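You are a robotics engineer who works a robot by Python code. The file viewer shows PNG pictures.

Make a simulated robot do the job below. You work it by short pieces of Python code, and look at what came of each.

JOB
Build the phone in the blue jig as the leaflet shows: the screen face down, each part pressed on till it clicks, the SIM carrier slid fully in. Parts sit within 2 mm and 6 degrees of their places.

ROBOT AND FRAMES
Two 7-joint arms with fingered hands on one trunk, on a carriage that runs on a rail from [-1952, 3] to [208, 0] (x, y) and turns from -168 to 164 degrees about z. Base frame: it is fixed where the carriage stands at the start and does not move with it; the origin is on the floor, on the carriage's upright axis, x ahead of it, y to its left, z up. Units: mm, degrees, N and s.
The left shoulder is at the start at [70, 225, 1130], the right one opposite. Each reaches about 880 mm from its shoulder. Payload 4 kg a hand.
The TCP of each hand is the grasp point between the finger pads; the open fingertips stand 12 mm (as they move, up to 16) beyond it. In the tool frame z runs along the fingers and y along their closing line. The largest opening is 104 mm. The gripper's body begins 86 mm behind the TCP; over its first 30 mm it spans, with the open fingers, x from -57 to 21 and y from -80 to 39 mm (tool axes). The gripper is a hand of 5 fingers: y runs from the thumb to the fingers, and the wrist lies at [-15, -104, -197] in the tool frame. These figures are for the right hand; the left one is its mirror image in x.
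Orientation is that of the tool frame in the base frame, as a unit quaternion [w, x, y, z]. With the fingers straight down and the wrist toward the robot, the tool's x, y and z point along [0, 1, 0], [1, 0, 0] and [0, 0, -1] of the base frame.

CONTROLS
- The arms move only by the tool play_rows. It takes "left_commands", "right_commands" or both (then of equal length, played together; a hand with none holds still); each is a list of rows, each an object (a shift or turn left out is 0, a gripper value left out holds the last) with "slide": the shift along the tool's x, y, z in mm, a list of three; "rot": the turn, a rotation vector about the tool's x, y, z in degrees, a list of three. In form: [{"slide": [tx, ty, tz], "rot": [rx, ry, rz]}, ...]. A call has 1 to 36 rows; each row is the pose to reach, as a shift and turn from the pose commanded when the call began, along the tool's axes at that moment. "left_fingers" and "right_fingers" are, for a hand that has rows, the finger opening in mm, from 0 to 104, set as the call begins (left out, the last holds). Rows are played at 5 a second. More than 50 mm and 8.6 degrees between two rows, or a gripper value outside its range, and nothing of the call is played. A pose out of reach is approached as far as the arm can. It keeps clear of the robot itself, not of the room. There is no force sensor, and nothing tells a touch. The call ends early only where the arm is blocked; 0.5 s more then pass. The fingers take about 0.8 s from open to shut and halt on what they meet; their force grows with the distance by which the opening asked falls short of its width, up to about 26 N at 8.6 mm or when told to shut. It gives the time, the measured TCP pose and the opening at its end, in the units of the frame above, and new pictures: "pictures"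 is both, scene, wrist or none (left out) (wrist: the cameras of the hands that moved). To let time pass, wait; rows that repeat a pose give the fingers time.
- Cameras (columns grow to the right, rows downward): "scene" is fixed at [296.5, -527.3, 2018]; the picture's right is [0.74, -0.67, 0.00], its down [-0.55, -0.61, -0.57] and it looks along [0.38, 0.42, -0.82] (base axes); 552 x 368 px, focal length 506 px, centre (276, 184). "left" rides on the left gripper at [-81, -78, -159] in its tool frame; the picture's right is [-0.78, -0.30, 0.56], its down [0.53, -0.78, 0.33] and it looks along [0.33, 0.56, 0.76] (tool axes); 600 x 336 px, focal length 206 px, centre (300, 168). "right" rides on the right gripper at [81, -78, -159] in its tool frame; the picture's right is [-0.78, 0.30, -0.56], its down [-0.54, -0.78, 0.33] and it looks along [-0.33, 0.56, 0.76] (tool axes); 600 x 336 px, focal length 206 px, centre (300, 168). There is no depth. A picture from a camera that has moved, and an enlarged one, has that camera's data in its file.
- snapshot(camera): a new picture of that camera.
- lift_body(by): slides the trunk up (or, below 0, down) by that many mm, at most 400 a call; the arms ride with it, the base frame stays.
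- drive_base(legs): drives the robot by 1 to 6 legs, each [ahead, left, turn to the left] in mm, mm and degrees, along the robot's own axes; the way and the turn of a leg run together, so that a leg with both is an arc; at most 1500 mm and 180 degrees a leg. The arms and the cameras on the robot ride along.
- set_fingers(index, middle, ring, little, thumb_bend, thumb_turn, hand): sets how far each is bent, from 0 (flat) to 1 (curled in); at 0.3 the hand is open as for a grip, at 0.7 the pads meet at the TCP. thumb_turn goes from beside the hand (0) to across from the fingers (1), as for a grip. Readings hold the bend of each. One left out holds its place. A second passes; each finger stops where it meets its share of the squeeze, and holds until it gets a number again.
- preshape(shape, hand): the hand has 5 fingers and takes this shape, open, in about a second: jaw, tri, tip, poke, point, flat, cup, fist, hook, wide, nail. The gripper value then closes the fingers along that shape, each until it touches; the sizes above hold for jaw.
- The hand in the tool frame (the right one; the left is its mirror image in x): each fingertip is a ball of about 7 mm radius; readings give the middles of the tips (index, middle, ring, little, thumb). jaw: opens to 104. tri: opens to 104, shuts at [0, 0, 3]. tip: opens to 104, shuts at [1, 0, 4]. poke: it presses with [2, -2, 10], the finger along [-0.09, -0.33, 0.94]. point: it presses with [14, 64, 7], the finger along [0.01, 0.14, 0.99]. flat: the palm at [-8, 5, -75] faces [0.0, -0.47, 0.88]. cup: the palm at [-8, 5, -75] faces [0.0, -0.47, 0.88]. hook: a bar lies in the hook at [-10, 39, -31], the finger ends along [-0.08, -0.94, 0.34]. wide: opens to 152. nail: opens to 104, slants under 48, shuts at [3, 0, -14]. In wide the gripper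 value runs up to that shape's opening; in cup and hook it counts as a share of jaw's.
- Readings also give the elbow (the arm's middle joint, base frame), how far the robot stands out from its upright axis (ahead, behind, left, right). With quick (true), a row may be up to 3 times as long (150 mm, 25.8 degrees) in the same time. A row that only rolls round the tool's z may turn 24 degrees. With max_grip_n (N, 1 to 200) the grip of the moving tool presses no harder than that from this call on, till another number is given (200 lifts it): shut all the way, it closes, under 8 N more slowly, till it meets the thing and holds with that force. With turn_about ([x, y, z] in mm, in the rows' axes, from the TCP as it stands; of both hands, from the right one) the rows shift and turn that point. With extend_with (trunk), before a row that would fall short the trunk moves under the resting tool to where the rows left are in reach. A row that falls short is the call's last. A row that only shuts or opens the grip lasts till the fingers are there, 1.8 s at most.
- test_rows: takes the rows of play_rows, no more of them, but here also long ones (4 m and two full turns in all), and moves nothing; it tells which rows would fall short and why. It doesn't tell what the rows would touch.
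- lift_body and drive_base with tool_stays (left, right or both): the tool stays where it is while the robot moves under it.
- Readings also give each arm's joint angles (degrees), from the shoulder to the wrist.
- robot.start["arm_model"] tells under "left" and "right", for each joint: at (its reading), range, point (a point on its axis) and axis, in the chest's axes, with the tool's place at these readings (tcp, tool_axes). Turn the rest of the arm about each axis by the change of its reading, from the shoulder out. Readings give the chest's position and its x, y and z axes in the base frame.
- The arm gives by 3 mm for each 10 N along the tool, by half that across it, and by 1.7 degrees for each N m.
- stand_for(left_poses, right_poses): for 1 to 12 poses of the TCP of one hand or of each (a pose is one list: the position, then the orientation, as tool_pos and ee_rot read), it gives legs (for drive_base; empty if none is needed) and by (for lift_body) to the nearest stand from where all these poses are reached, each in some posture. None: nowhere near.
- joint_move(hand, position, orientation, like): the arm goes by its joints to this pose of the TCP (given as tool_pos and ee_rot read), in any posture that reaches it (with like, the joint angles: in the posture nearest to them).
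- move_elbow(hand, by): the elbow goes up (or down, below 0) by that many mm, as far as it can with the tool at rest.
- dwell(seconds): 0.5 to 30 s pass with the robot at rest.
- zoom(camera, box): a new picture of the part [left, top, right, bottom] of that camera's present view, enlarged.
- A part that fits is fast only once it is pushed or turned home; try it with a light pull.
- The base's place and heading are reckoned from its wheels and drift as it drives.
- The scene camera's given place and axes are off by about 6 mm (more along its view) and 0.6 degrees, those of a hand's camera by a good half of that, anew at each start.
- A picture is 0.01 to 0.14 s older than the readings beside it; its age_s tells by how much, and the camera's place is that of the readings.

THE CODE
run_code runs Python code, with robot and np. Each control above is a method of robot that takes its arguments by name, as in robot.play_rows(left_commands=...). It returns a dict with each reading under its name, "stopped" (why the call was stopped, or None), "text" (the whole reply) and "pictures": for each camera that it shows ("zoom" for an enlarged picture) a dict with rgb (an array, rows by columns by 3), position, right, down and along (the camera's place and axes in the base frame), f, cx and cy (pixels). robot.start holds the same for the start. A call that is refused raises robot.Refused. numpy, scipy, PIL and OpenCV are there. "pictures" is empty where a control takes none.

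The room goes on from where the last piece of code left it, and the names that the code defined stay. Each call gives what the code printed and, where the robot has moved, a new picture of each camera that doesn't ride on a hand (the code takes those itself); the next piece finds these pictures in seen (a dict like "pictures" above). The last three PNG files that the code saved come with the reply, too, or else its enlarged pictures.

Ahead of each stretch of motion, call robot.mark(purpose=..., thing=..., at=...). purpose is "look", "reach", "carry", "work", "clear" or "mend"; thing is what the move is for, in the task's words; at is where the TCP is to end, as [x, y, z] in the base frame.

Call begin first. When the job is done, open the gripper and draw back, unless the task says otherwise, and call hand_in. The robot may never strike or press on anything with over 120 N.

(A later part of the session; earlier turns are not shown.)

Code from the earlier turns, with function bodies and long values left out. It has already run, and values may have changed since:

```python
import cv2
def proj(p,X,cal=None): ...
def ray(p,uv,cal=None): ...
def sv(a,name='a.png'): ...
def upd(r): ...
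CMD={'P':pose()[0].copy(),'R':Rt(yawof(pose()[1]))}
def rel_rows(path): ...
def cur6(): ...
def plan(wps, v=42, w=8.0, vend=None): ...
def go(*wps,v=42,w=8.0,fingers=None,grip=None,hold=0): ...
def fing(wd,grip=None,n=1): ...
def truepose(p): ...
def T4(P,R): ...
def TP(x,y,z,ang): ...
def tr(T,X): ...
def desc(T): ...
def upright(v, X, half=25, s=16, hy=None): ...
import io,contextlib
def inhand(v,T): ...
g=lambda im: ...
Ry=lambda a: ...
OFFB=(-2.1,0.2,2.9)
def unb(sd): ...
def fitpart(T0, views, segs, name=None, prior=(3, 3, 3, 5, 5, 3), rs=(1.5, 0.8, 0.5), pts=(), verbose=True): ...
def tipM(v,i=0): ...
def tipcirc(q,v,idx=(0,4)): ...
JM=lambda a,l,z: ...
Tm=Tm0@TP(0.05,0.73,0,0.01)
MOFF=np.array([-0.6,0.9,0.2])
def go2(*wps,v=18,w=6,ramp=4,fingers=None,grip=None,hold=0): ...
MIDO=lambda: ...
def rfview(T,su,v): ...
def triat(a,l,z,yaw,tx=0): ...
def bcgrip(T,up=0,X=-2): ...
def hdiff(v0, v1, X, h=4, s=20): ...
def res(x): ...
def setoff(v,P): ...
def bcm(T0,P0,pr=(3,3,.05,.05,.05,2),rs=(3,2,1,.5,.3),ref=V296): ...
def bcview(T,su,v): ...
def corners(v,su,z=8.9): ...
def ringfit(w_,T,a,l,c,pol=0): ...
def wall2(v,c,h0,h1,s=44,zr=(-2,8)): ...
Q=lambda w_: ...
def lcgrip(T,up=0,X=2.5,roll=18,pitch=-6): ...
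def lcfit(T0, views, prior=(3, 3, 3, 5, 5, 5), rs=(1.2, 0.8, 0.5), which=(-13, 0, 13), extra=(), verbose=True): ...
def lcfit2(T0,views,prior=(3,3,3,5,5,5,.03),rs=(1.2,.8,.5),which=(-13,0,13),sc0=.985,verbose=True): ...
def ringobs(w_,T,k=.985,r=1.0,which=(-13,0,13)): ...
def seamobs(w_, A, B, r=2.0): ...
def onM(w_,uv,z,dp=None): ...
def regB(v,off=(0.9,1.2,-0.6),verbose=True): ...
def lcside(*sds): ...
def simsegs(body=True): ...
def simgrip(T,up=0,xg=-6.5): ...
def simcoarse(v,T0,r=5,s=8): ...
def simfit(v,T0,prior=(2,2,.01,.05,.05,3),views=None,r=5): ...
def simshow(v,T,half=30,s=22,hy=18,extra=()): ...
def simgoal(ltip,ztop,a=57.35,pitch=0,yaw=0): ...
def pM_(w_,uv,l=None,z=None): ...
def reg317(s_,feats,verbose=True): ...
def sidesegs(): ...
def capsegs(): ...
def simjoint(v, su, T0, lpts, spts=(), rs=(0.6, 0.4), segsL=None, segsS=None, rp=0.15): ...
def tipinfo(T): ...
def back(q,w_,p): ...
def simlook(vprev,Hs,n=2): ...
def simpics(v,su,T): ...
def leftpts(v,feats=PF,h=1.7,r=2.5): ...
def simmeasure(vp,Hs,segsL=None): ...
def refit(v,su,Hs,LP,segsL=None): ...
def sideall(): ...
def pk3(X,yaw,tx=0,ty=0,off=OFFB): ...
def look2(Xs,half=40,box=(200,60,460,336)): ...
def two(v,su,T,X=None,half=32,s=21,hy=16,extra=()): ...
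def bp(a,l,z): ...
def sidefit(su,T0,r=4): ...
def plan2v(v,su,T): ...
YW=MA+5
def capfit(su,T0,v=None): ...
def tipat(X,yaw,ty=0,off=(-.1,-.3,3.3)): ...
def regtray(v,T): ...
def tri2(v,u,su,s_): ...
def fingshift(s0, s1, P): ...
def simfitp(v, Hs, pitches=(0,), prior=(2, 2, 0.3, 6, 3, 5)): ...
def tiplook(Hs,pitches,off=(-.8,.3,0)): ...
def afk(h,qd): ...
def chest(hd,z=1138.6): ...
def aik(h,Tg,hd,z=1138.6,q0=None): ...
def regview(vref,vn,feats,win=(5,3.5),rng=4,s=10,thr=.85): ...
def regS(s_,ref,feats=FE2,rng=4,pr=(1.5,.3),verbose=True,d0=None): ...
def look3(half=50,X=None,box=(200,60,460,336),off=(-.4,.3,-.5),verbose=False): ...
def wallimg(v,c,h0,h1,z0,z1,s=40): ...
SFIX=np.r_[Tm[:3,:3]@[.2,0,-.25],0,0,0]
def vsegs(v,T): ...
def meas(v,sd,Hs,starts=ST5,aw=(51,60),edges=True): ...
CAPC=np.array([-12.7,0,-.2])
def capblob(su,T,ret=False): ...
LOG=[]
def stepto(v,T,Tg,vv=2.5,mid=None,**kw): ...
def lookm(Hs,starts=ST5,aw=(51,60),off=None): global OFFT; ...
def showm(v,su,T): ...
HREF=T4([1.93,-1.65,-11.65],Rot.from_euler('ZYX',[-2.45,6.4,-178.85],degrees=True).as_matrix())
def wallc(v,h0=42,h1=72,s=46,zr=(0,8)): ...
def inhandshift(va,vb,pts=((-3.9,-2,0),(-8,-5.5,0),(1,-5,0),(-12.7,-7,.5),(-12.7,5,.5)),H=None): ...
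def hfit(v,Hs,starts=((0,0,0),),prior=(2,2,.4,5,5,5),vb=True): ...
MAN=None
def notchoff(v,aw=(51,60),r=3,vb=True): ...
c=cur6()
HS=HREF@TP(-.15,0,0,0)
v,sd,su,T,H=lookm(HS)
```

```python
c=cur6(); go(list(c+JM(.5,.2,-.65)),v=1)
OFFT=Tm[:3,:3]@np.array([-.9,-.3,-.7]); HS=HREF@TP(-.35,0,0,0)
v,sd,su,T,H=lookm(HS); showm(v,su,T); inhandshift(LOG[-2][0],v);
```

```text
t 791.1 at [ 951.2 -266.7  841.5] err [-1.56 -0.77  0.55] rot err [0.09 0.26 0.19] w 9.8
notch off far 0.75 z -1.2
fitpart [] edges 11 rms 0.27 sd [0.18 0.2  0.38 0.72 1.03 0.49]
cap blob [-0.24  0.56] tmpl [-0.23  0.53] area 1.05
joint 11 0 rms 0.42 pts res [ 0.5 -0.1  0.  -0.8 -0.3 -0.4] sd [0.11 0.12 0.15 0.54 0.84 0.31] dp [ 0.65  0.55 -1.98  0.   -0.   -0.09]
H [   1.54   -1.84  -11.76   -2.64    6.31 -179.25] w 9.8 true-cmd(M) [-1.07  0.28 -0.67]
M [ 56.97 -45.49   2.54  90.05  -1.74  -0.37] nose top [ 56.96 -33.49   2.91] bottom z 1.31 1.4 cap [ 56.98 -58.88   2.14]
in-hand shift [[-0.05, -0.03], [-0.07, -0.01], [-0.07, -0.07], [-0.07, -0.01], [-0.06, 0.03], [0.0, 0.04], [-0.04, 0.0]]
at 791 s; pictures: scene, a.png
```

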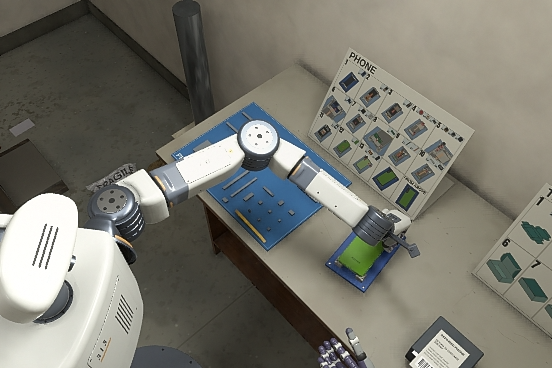

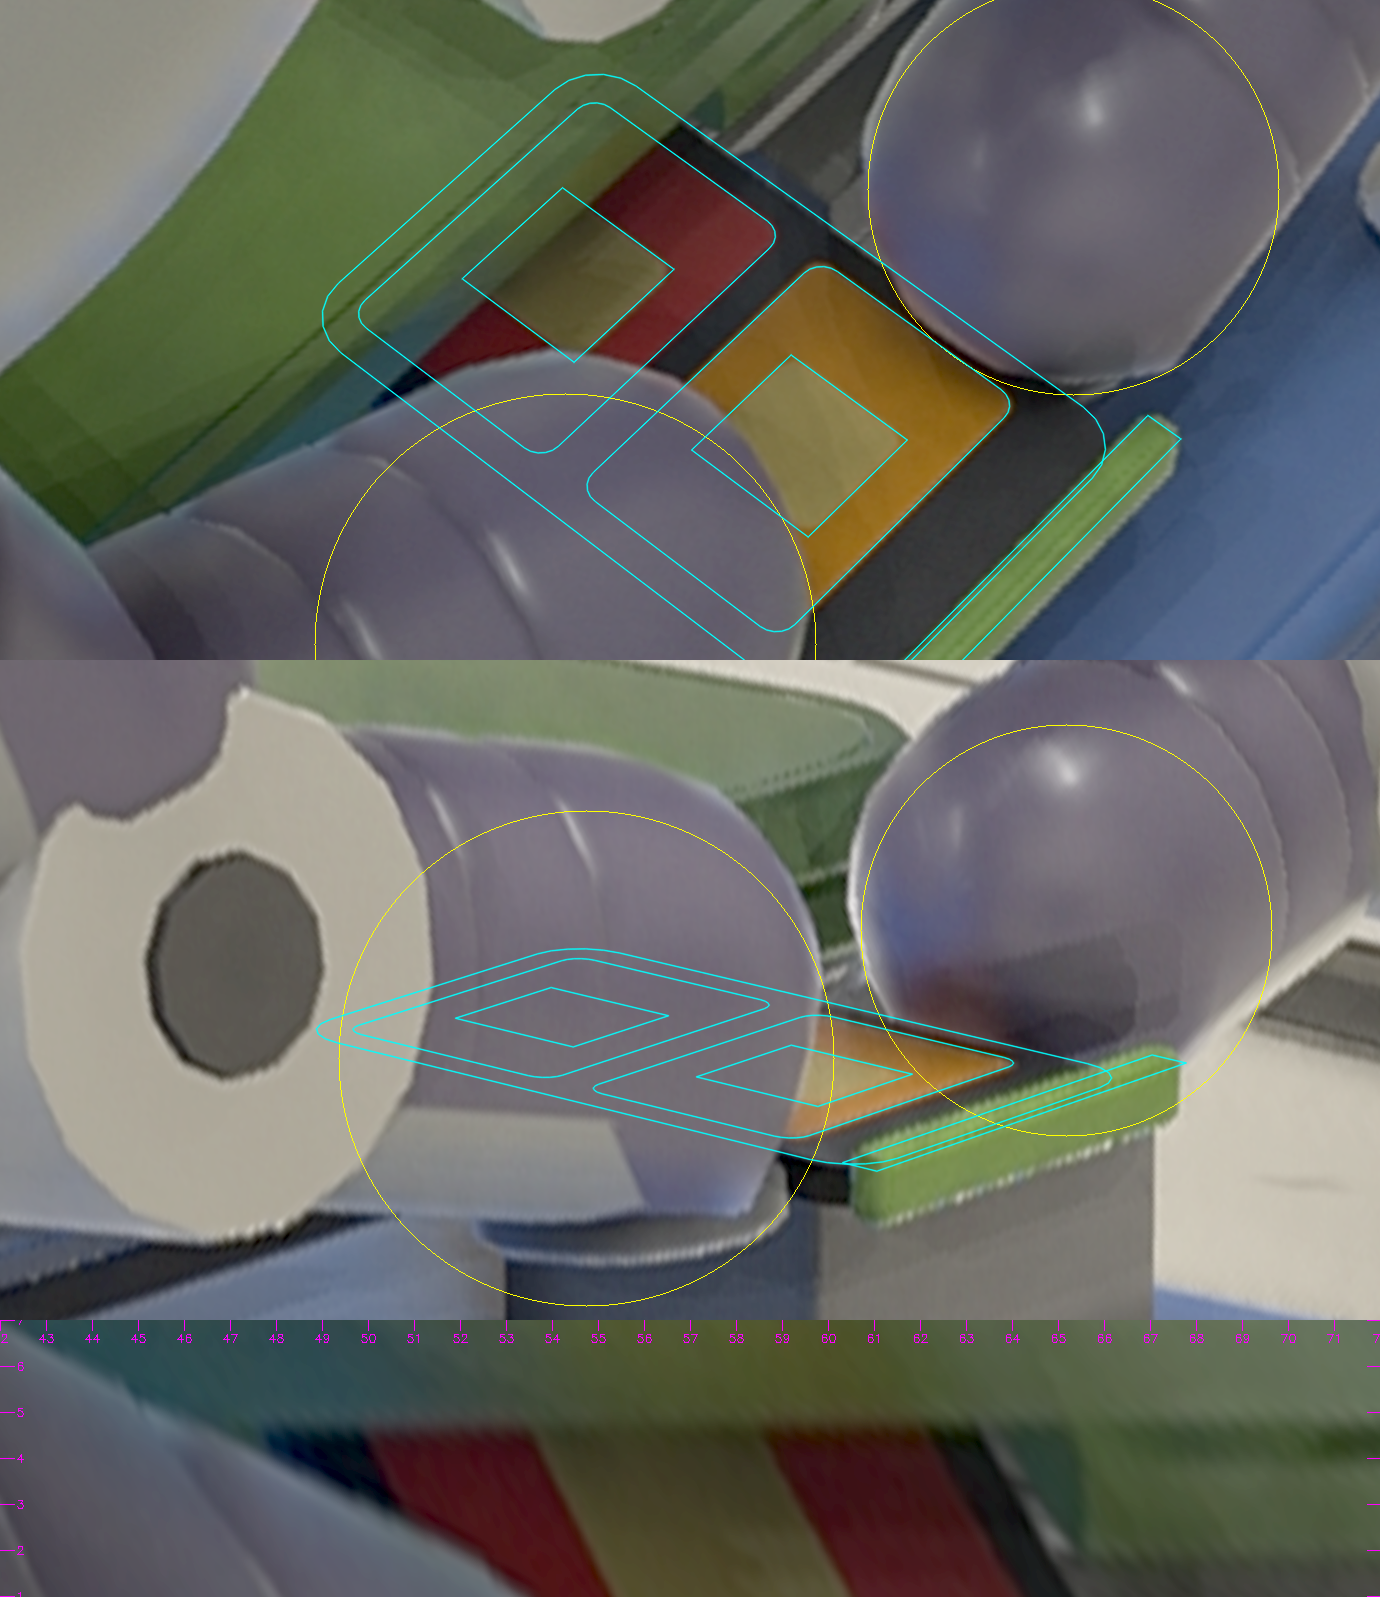

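```python
c=cur6(); go(list(c+JM(-.1,3.3,.15)),v=1)
OFFT=Tm[:3,:3]@np.array([-.5,-.5,-1.]); HS=HREF@TP(-.35,0,0,0)
v,sd,su=look3(50,off=OFFT); inhandshift(LOG[-1][0],v)
T,H,su=meas(v,sd,HS); LOG.append((v,sd,T,H,CMD['P'].copy())); showm(v,su,T)
```

```text
t 792.3 at [ 950.8 -263.8  842.1] err [-1.39 -1.12  1.  ] rot err [0.09 0.26 0.19] w 9.8
in-hand shift [[0.09, 0.15], [0.02, 0.04], [-0.1, 0.23], [0.07, -0.09], [0.32, 0.02], [0.2, 0.24], [-0.06, 0.01]]
notch off far -0.78 z 0.48
fitpart [] edges 8 rms 0.28 sd [0.21 0.21 0.39 0.75 1.82 0.57]
cap blob [-0.05 -1.11] tmpl [-0.03 -1.1 ] area 1.06
joint 8 0 rms 0.34 pts res [ 0.1  0.  -0.  -0.1 -0.  -0. ] sd [0.1  0.12 0.17 0.59 1.17 0.35] dp [ 2.16  1.54 -3.04  0.    0.   -0.  ]
H [  0.62  -2.73 -12.87  -4.02   3.32 178.66] w 9.8 true-cmd(M) [ 0.46 -0.38 -1.79]
M [ 57.46 -43.64   2.74  91.5    1.23  -2.24] nose top [ 57.14 -31.65   2.48] bottom z 0.64 1.23 cap [ 57.81 -57.04   3.03]
at 792 s; pictures: scene, a.png
```

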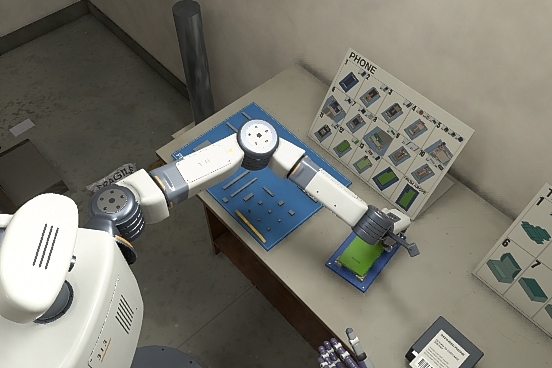

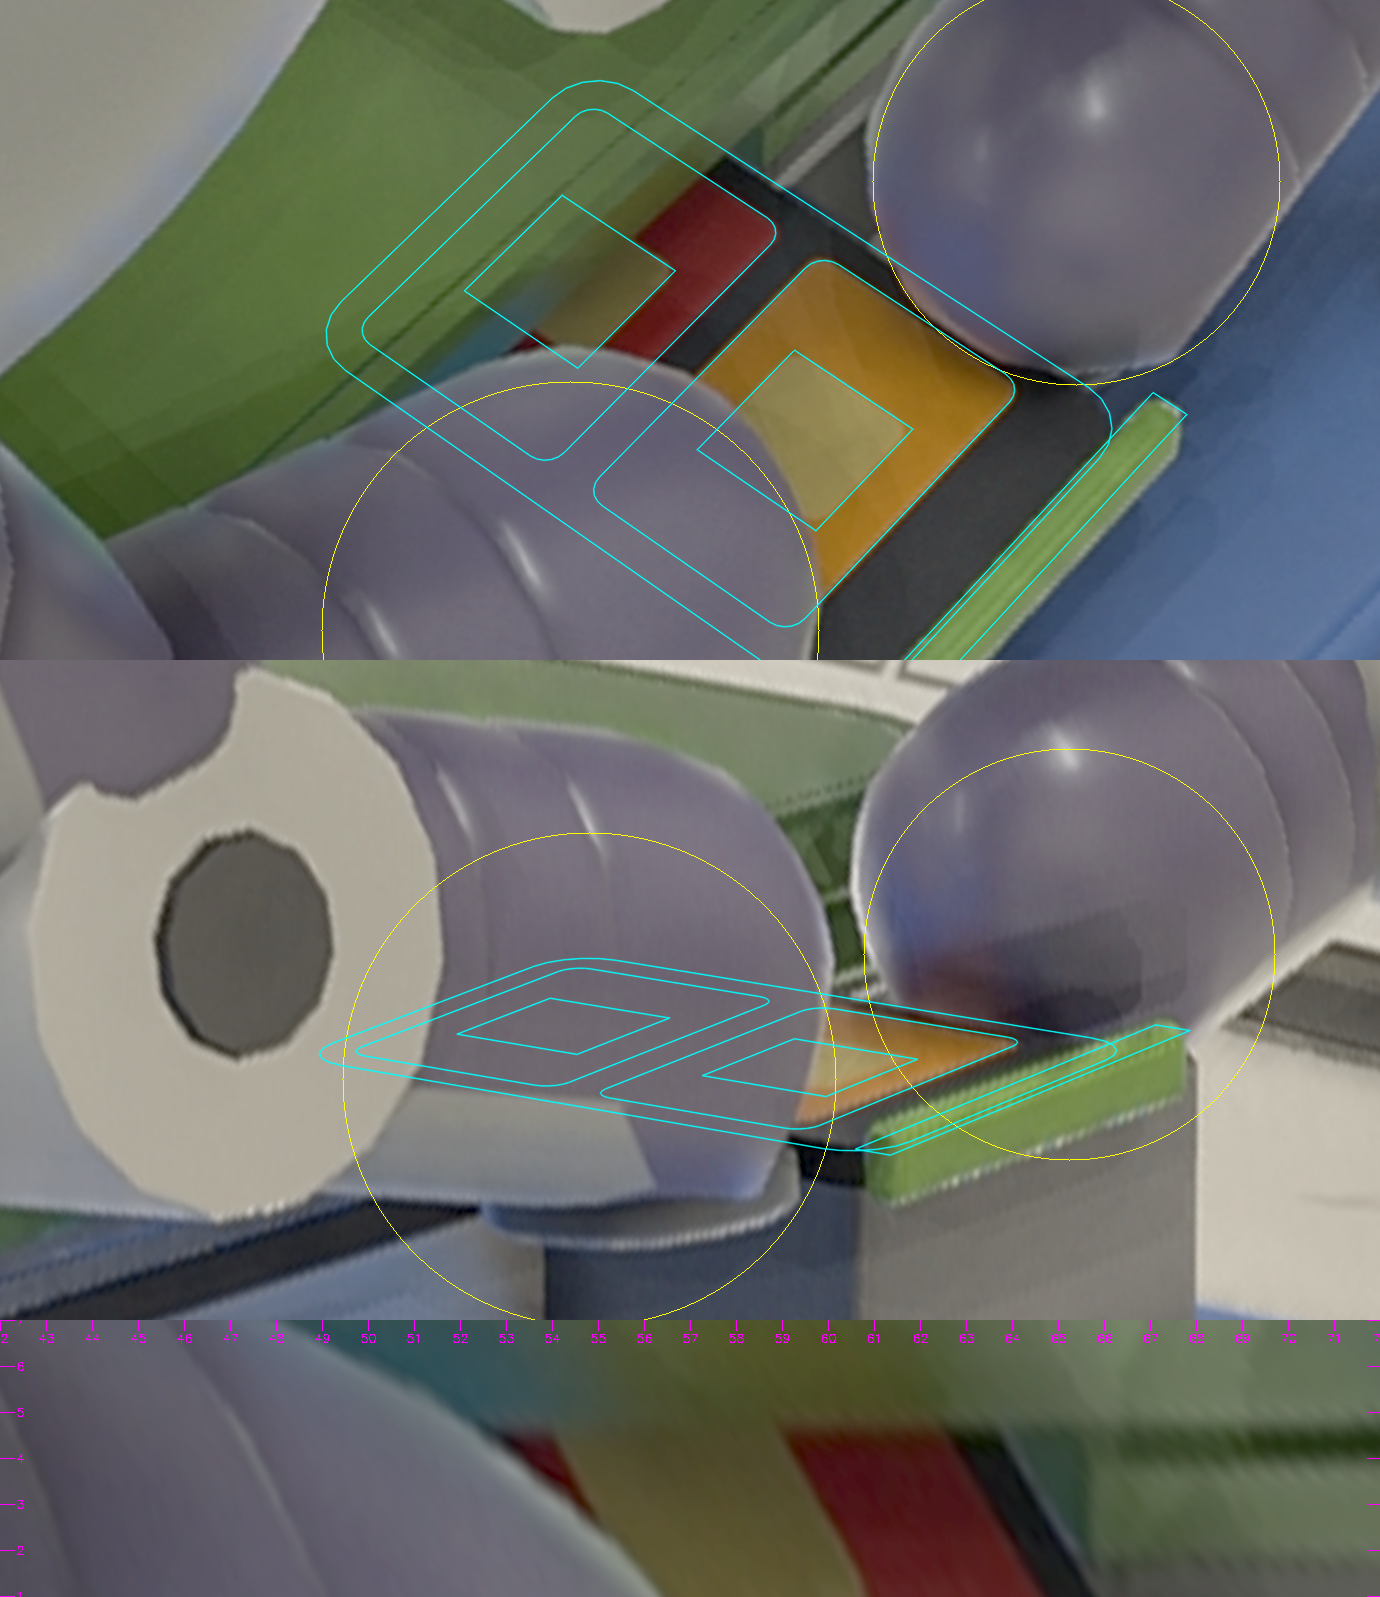

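```python
robot.mark(purpose='clear',thing='SIM carrier',at=list(CMD['P']))
fing(0,1,n=2); fing(22,1,n=2)
v,sd,su=look3(50,off=OFFT)
HS=inhand(LOG[-1][0],LOG[-1][2])
try:
    T,H,su=meas(v,sd,HS,starts=[(0,0,0),(0,0,-5),(0,0,-9),(-1,0,-6),(0,.7,-6),(0,-.7,-6)]); LOG.append((v,sd,T,H,CMD['P'].copy()))
except Exception as e: print(e)
showm(v,su,T)
```

```text
w 9.9 [[-2.7, 11.5, -13.2], [7.3, -4.3, -51.2], [25.3, -6.8, -58.8], [35.9, -8.7, -63.8], [-4.0, -14.0, -14.8]] [-1.29 -1.12  1.1 ]
w 26.6 [[-1.3, 18.4, -13.4], [8.1, -4.2, -47.0], [24.8, -6.7, -54.4], [37.3, -8.2, -62.1], [-2.5, -21.7, -15.0]] [-0.99 -2.02  2.8 ]
notch off far -2.33 z 0.98
need at least one array to concatenate
at 795 s; pictures: scene, a.png
```

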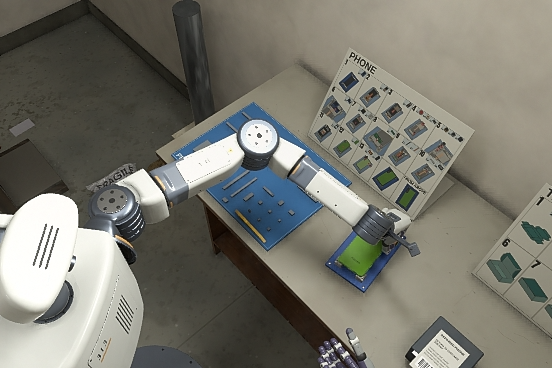

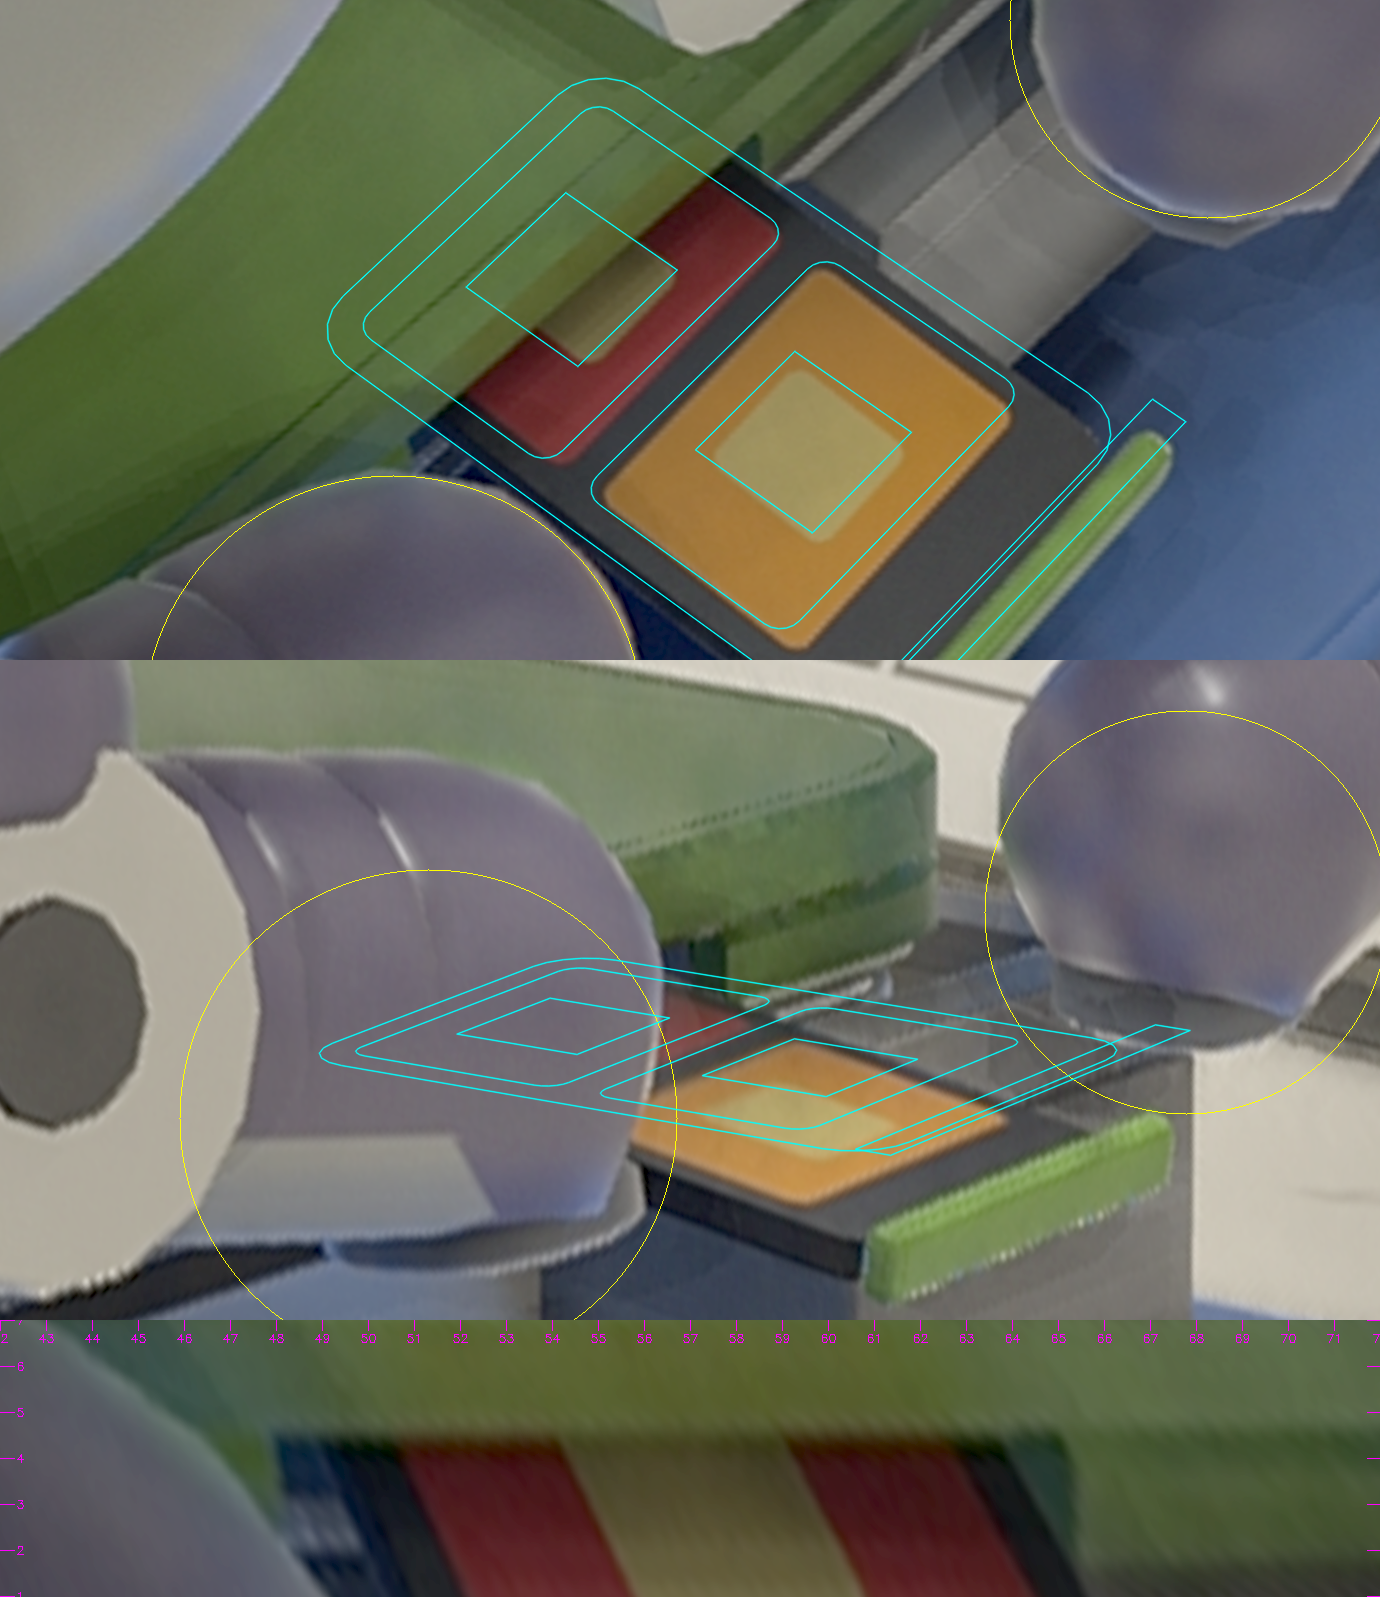

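```python
def cardfit(v,sd,T0,da=None):
    global MAN
    su=unb(sd); su['dp']=su['dp']+SFIX; MAN=da; a_,z_=notchoff(v); MAN=None; v['dp']=v['dp']-np.r_[Tm[:3,:3]@[a_-.07,0,z_+.07],0,0,0]
    lp=[(X,proj(v,X)) for X in (tr(Tm,[48.03,-38.6,3]),tr(Tm,[56,-38.6,4.62]))]
    T=hfit(v,inhand(v,T0),[(0,0,0),(.6,0,0),(-.6,0,0),(0,.6,0),(0,-.6,0),(0,0,3),(0,0,-3)],vb=False); sg=vsegs(v,T)
    T=simjoint(v,su,T,lp,[(CAPC,capblob(su,T))],rs=(),segsL=sg,segsS=[]); Mi=np.linalg.inv(Tm)@T
    print('M',desc(Mi),'nose top',tr(Mi,[12,0,0]),'cap centre',tr(Mi,[-13.4,0,-.3]),'true-cmd(M)',Tm[:3,:3].T@(truepose(v)[0]-CMD['P'])); return T,su
TC,su=cardfit(v,sd,simgoal(-31.9,3.4,a=57.3,pitch=-8),da=-.05); showm(v,su,TC)
print(YW,OFFB,MOFF)
YW=8.3; c=cur6(); pre=bp(57.3,-57.3-7-3.5,-1.5)
print(pre); print(robot.test_rows(left_commands=rel_rows(plan([list(c+JM(0,-30,14)),pre,bp(57.3,-44,1.5)],20,6)))['text'])
```

```text
notch off far -0.28 z -0.12
cap blob [-0.29  0.56] tmpl [-0.37  0.6 ] area 1.01
joint 13 0 rms 0.66 pts res [ 0.7 -1.   0.5 -1.  -0.7 -1. ] sd [0.11 0.11 0.18 0.7  0.53 0.38] dp [ 2.62  2.82 -5.4   0.02  0.03 -0.1 ]
M [ 58.73 -42.8    0.2   91.68  -4.92   0.8 ] nose top [ 58.38 -30.85   1.23] cap centre [ 59.12 -56.11  -1.25] true-cmd(M) [ 1.99 -0.39 -2.08]
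13.23788902694743 (-2.1, 0.2, 2.9) [-0.6  0.9  0.2]
[np.float64(952.0840379855614), np.float64(-285.1817284069177), np.float64(850.6494718352156), np.float64(8.3), np.float64(-20.0), np.float64(12.0)]
every row is in reach
left fingertips at the last pose, as now bent (base frame): [[962.0, -266.0, 872.0], [928.0, -266.0, 898.0], [920.0, -252.0, 908.0], [915.0, -242.0, 916.0], [923.0, -271.0, 860.0]]
at 795 s; pictures: scene, a.png
```

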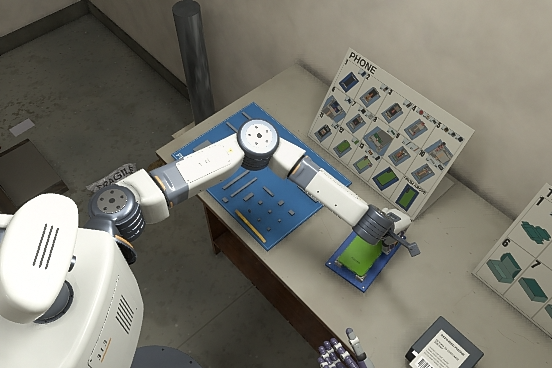

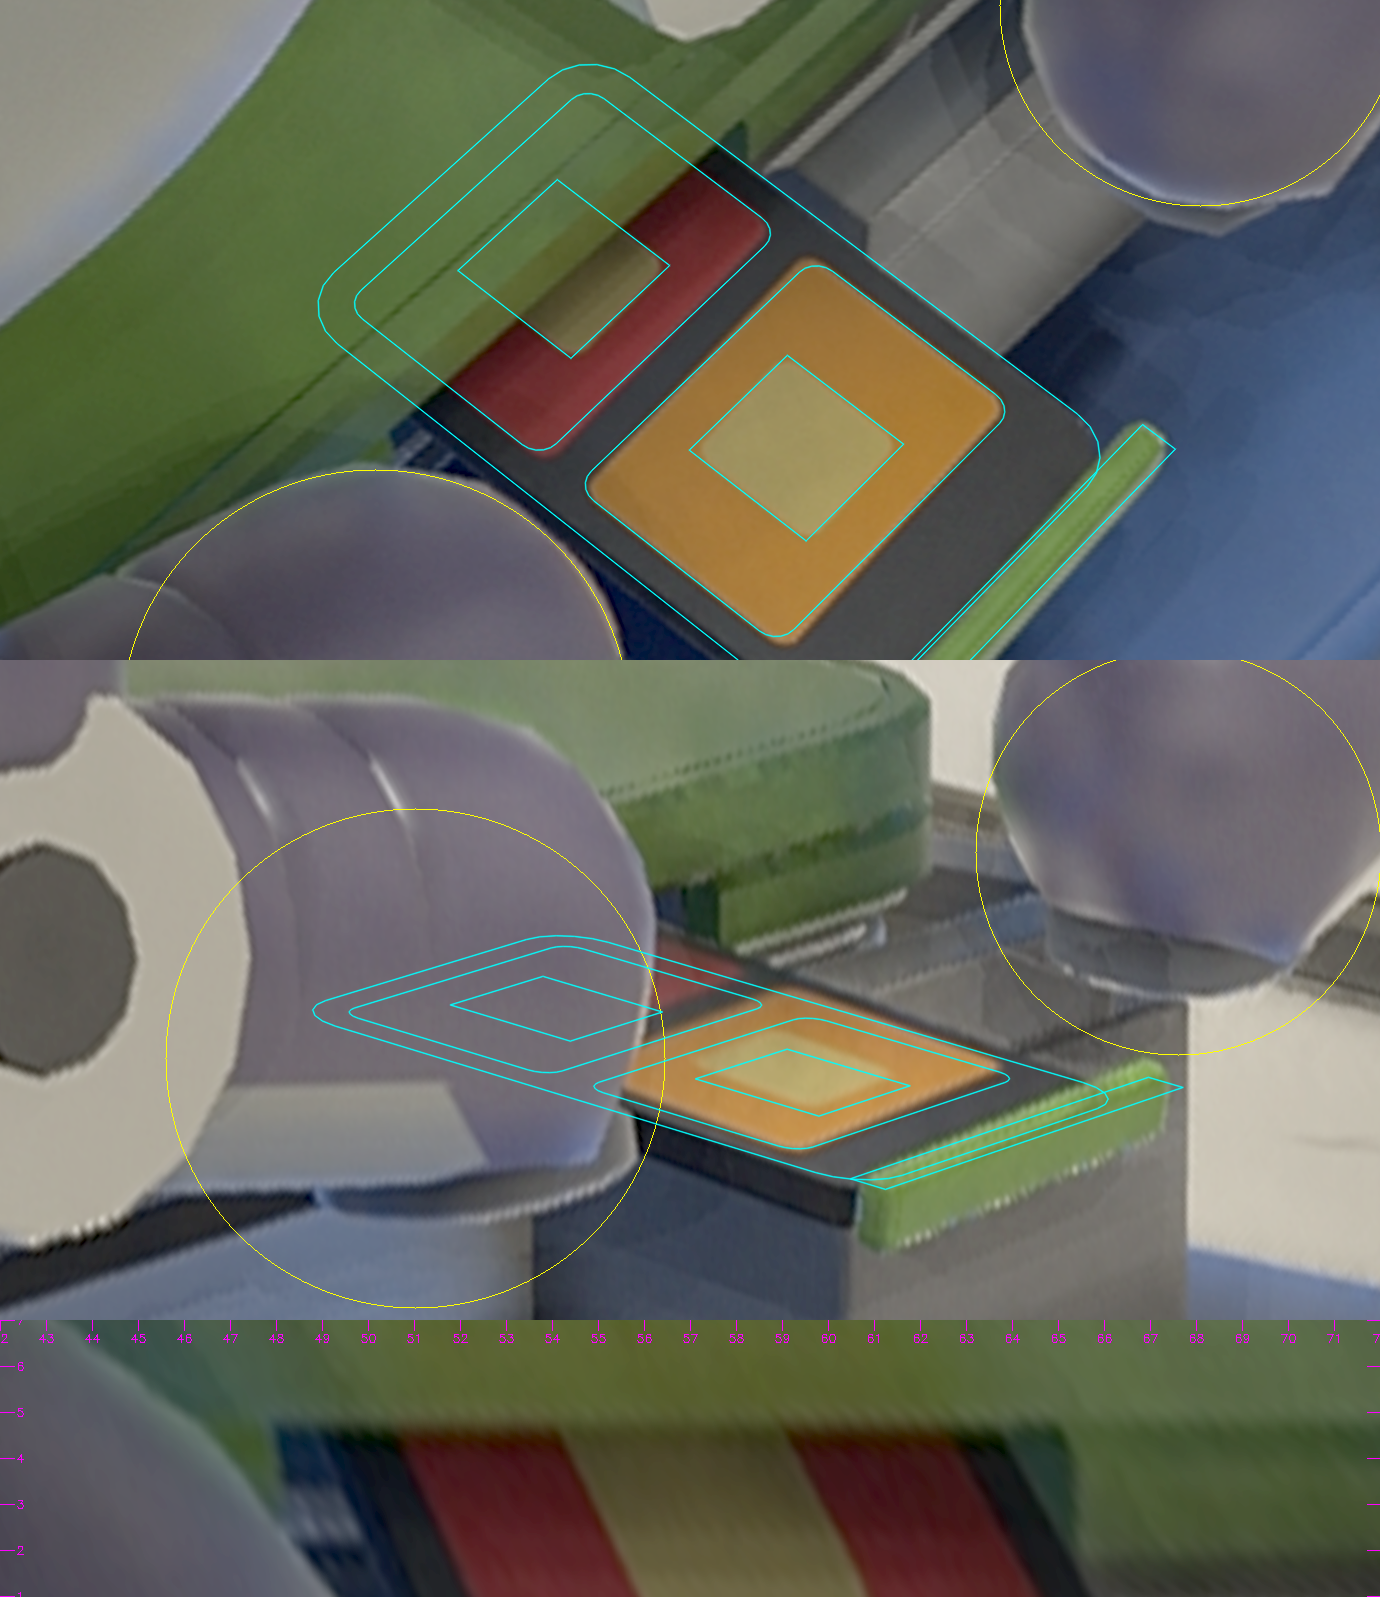

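```python
def capside(sd,guess,a=57.6):
    su=unb(sd); su['dp']=su['dp']+SFIX; uv=capblob(su,guess); T_,d_=ray(su,uv); Mi=np.linalg.inv(Tm); T_=tr(Mi,T_); d_=Mi[:3,:3]@d_; X=T_+d_*(a-T_[0])/d_[0]; print('cap centre',X,'outer face l',round(X[1]-.7,2)); return X,su
X0,_=capside(sd,simgoal(-31.5,3.3,a=57.4,pitch=-8.5))
c=cur6(); far=np.array(bp(57.3,-84,6)); far[4]=-12; far[5]=7
robot.mark(purpose='clear',thing='SIM carrier',at=list(far[:3]))
go2(list(c+JM(0,-3,2.5)),list(c+JM(0,-16,8)),list(far),v=12,w=6,ramp=2,grip=26)
pre=bp(57.4,X0[1]-.7-7-3,X0[2]-1.8)
robot.mark(purpose='reach',thing='SIM carrier',at=list(pre[:3]))
upd(robot.preshape(shape='poke',hand='left'))
go(bp(57.4,X0[1]-.7-7-10,X0[2]-.5),pre,v=8,w=5,fingers=0,grip=26)
OFFT=Tm[:3,:3]@np.array([-.6,-.3,-.8])
v,sd,su=look3(50,off=OFFT); X1,su=capside(sd,simgoal(-31.5,3.3,a=57.4,pitch=-8.5)); print('ball',tipM(v),v['tips'][0])
o=[]
for w_ in (v,su):
    qv=upright(w_,tr(Tm,[57,-57,0]),26,26,13); qv['rgb']=g(qv['rgb']); tipcirc(qv,v,(0,)); o.append(qv['rgb'])
sv(np.vstack(o),'a.png')
```

```text
cap blob [0.62 0.04] tmpl [0.6  0.07] area 0.95
cap centre [ 57.6  -56.53  -0.53] outer face l -57.23
rows 7 t 796.6 at [ 951.5 -301.8  858.4] err [-2.92 -0.59  0.24] w 23.9
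t 799.5 at [ 951.  -284.   851.4] err [-1.1   0.6   1.58] rot err [-0.06 -0.24 -0.01] w 0.1
cap blob [-0.95  1.42] tmpl [0.9  0.37] area 0.24
cap centre [ 57.6  -54.56  -2.3 ] outer face l -55.26
ball [ 57.62 -69.04  -3.21] [-2.6  0.6  2.8]
at 800 s; pictures: scene, a.png
```

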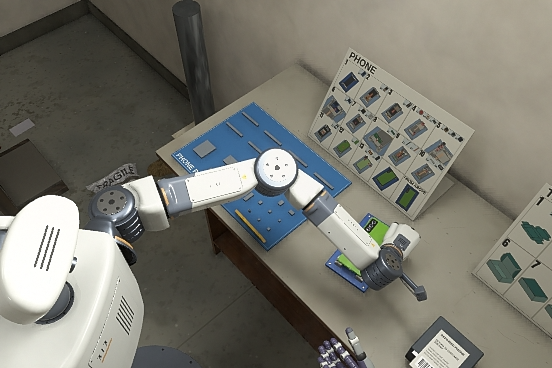

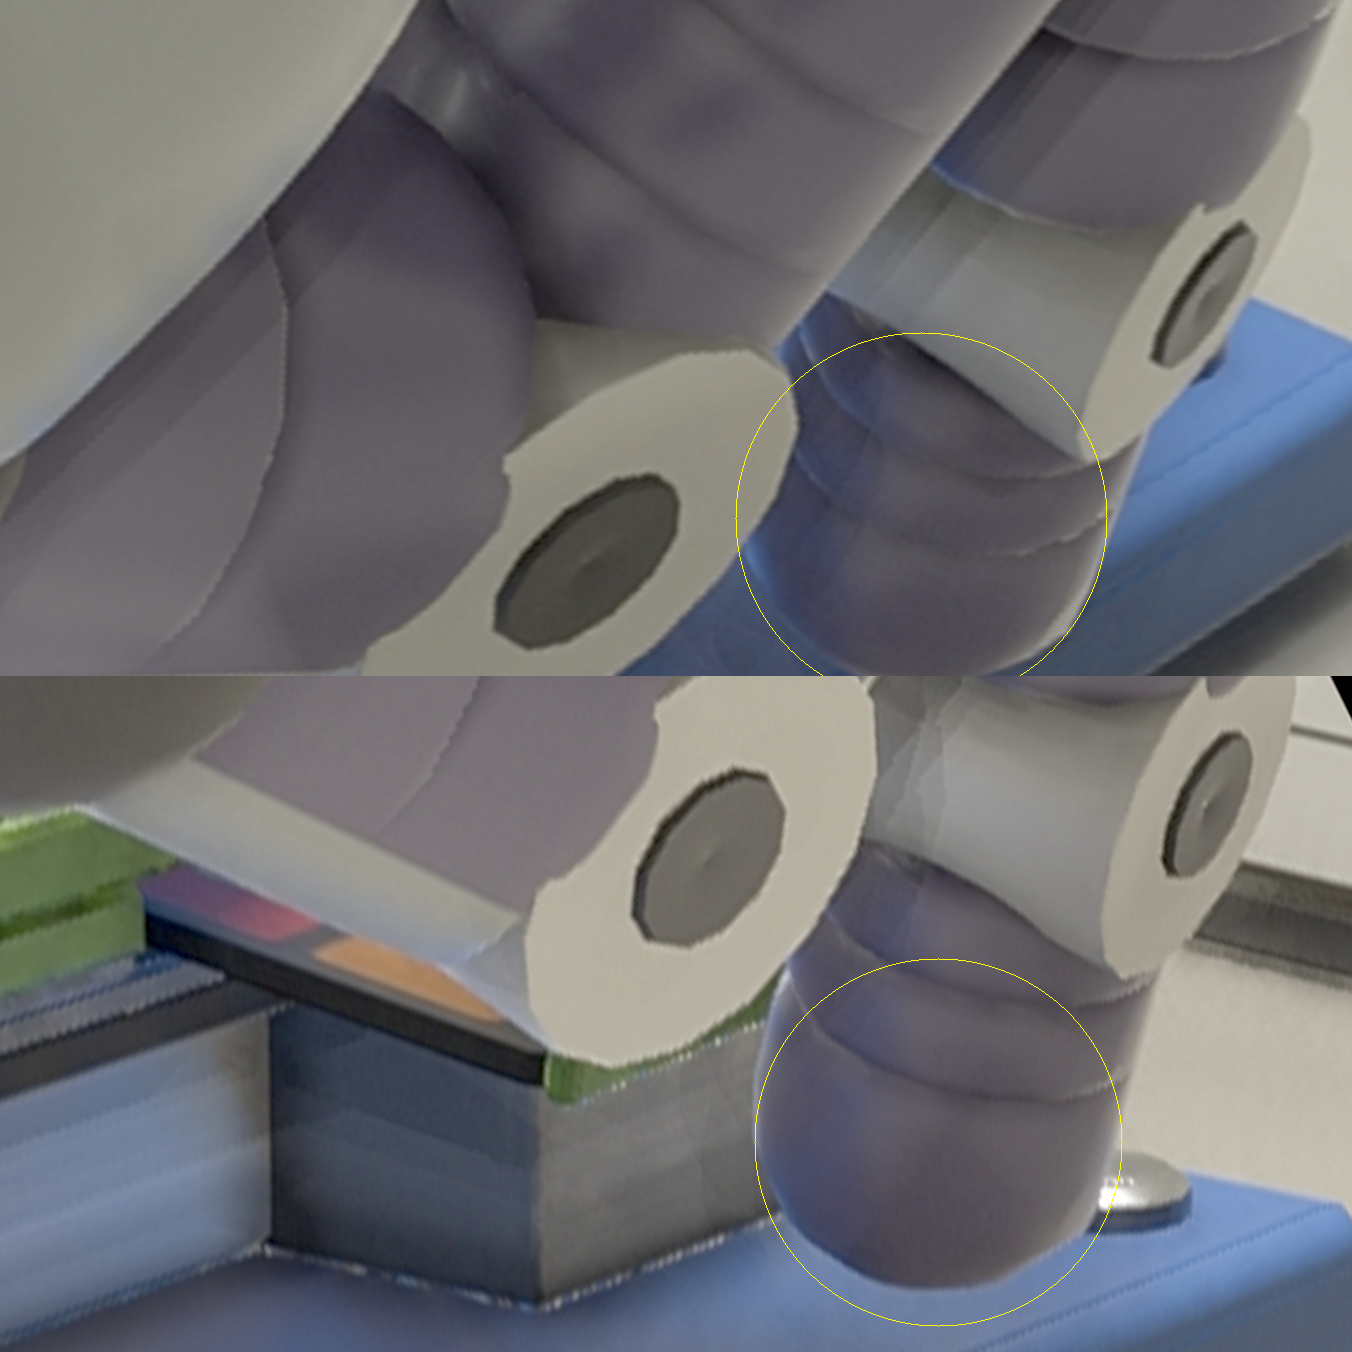

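```python
robot.mark(purpose='work',thing='SIM carrier',at=list(bp(57.4,-44.5,1.3)[:3]))
c=cur6(); go(list(c+JM(0,4.2,.2)),list(c+JM(0,7.7,2.9)),list(c+JM(0,11.5,3.4)),v=1.8)
def showp(v,su):
    o=[]
    for w_ in (v,su):
        qv=upright(w_,tr(Tm,[57,-47,1]),26,26,13); qv['rgb']=g(qv['rgb']); tipcirc(qv,v,(0,)); o.append(qv['rgb'])
    sv(np.vstack(o),'a.png')
OFFT=Tm[:3,:3]@np.array([-.6,-.5,0])
v,sd,su=look3(50,off=OFFT); print('ball',tipM(v),v['tips'][0]); showp(v,su)
```

```text
t 801.4 at [ 948.4 -275.3  854.5] err [-2.06 -2.08  1.29] rot err [-0.25 -0.09  0.06] w 0.1
ball [ 57.61 -57.74   0.99] [-2.6  0.6  2.8]
at 801 s; pictures: scene, a.png
```

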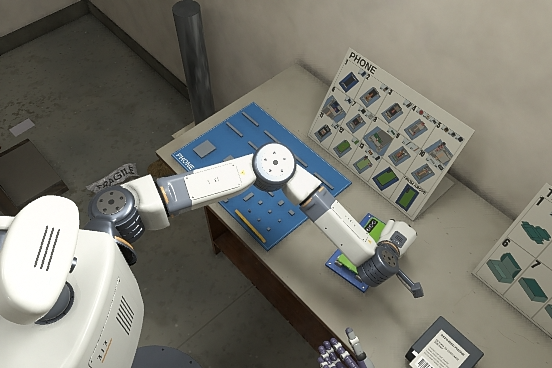

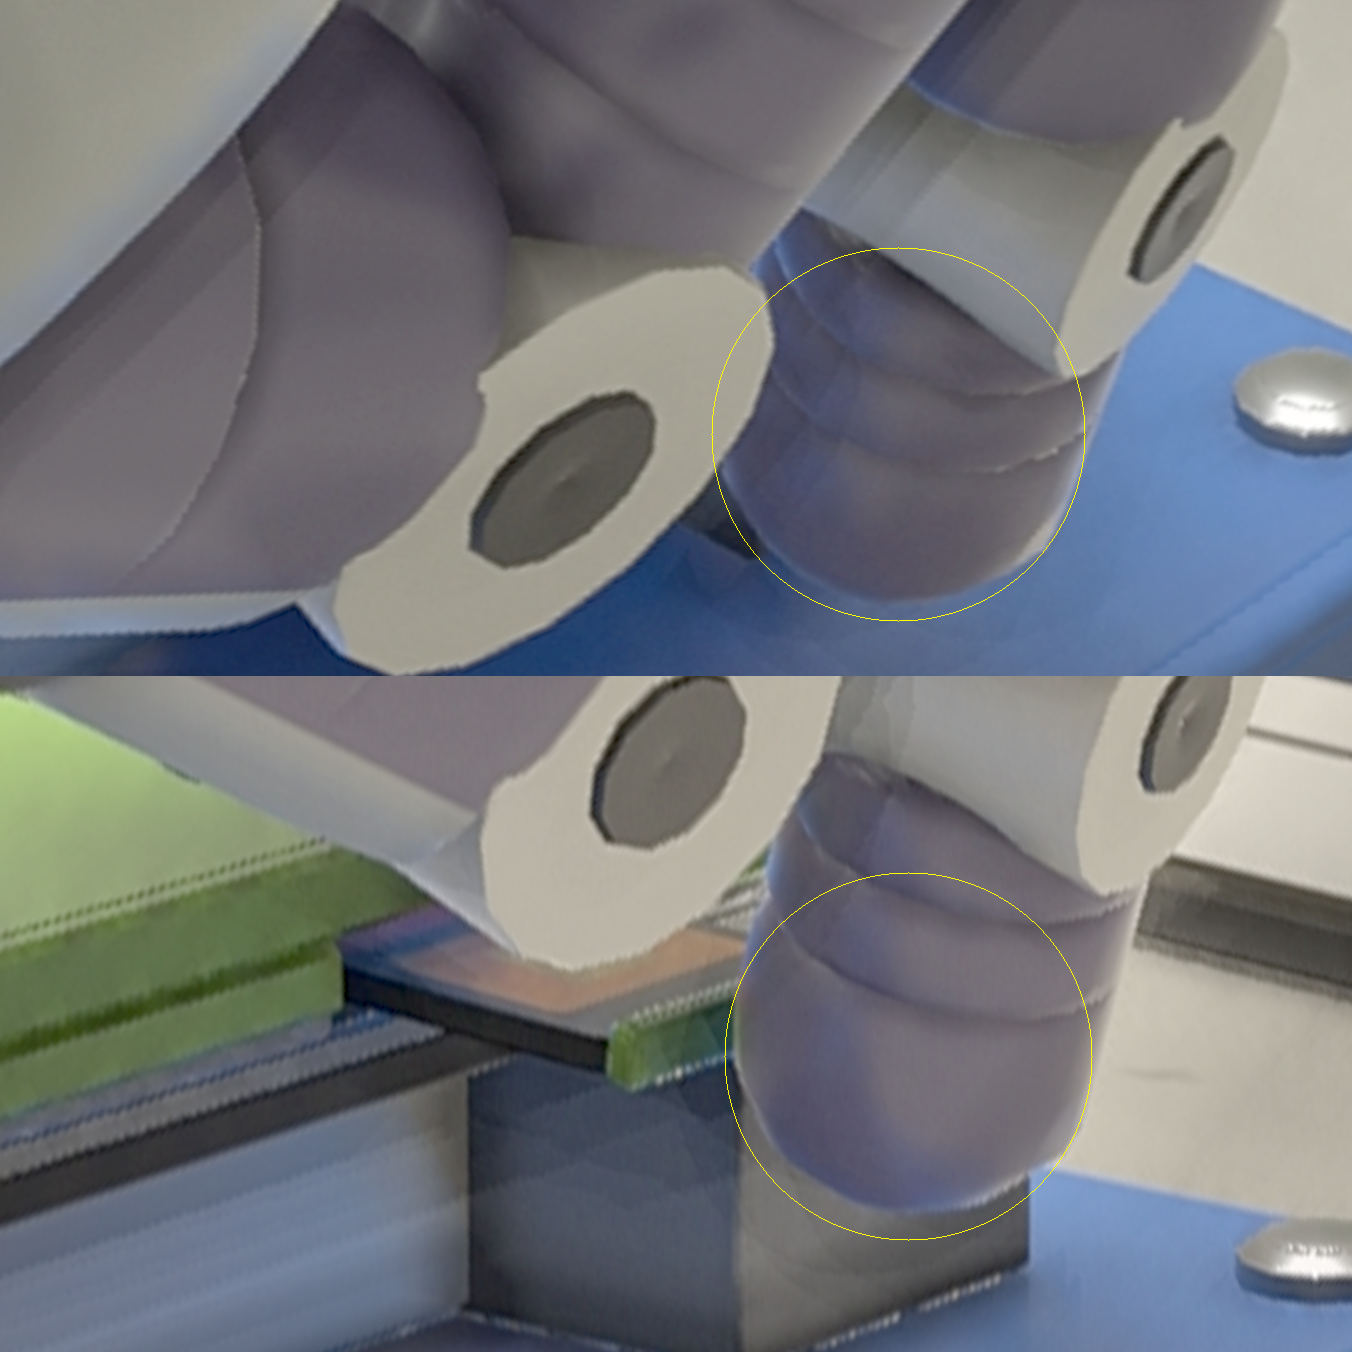

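```python
def pA(su,q,px,a):
    T_,d_=ray(su,back(q,su,px)); Mi=np.linalg.inv(Tm); T_=tr(Mi,T_); d_=Mi[:3,:3]@d_; return T_+d_*(a-T_[0])/d_[0]
q=upright(su,tr(Tm,[57,-47,1]),26,26,13); su2=dict(su); su2['dp']=su['dp']+SFIX
print('cap near bottom outer corner',pA(su2,q,(630,414),49.05),'body top at skirt',pA(su2,q,(348,294),49.9))
c=cur6(); go(list(c+JM(-.2,5,.5)),list(c+JM(-.5,10,.6)),v=2.2)
v,sd,su=look3(50,off=OFFT); print('ball',tipM(v),v['tips'][0]); showp(v,su)
```

```text
cap near bottom outer corner [ 49.05 -50.93   0.56] body top at skirt [ 49.9  -36.37   2.67]
t 802.9 at [ 947.3 -264.6  854.6] err [-1.23 -1.21  0.8 ] rot err [-0.18 -0.03  0.16] w 0.1
ball [ 57.12 -47.74   1.59] [-2.6  0.6  2.8]
at 803 s; pictures: scene, a.png
```

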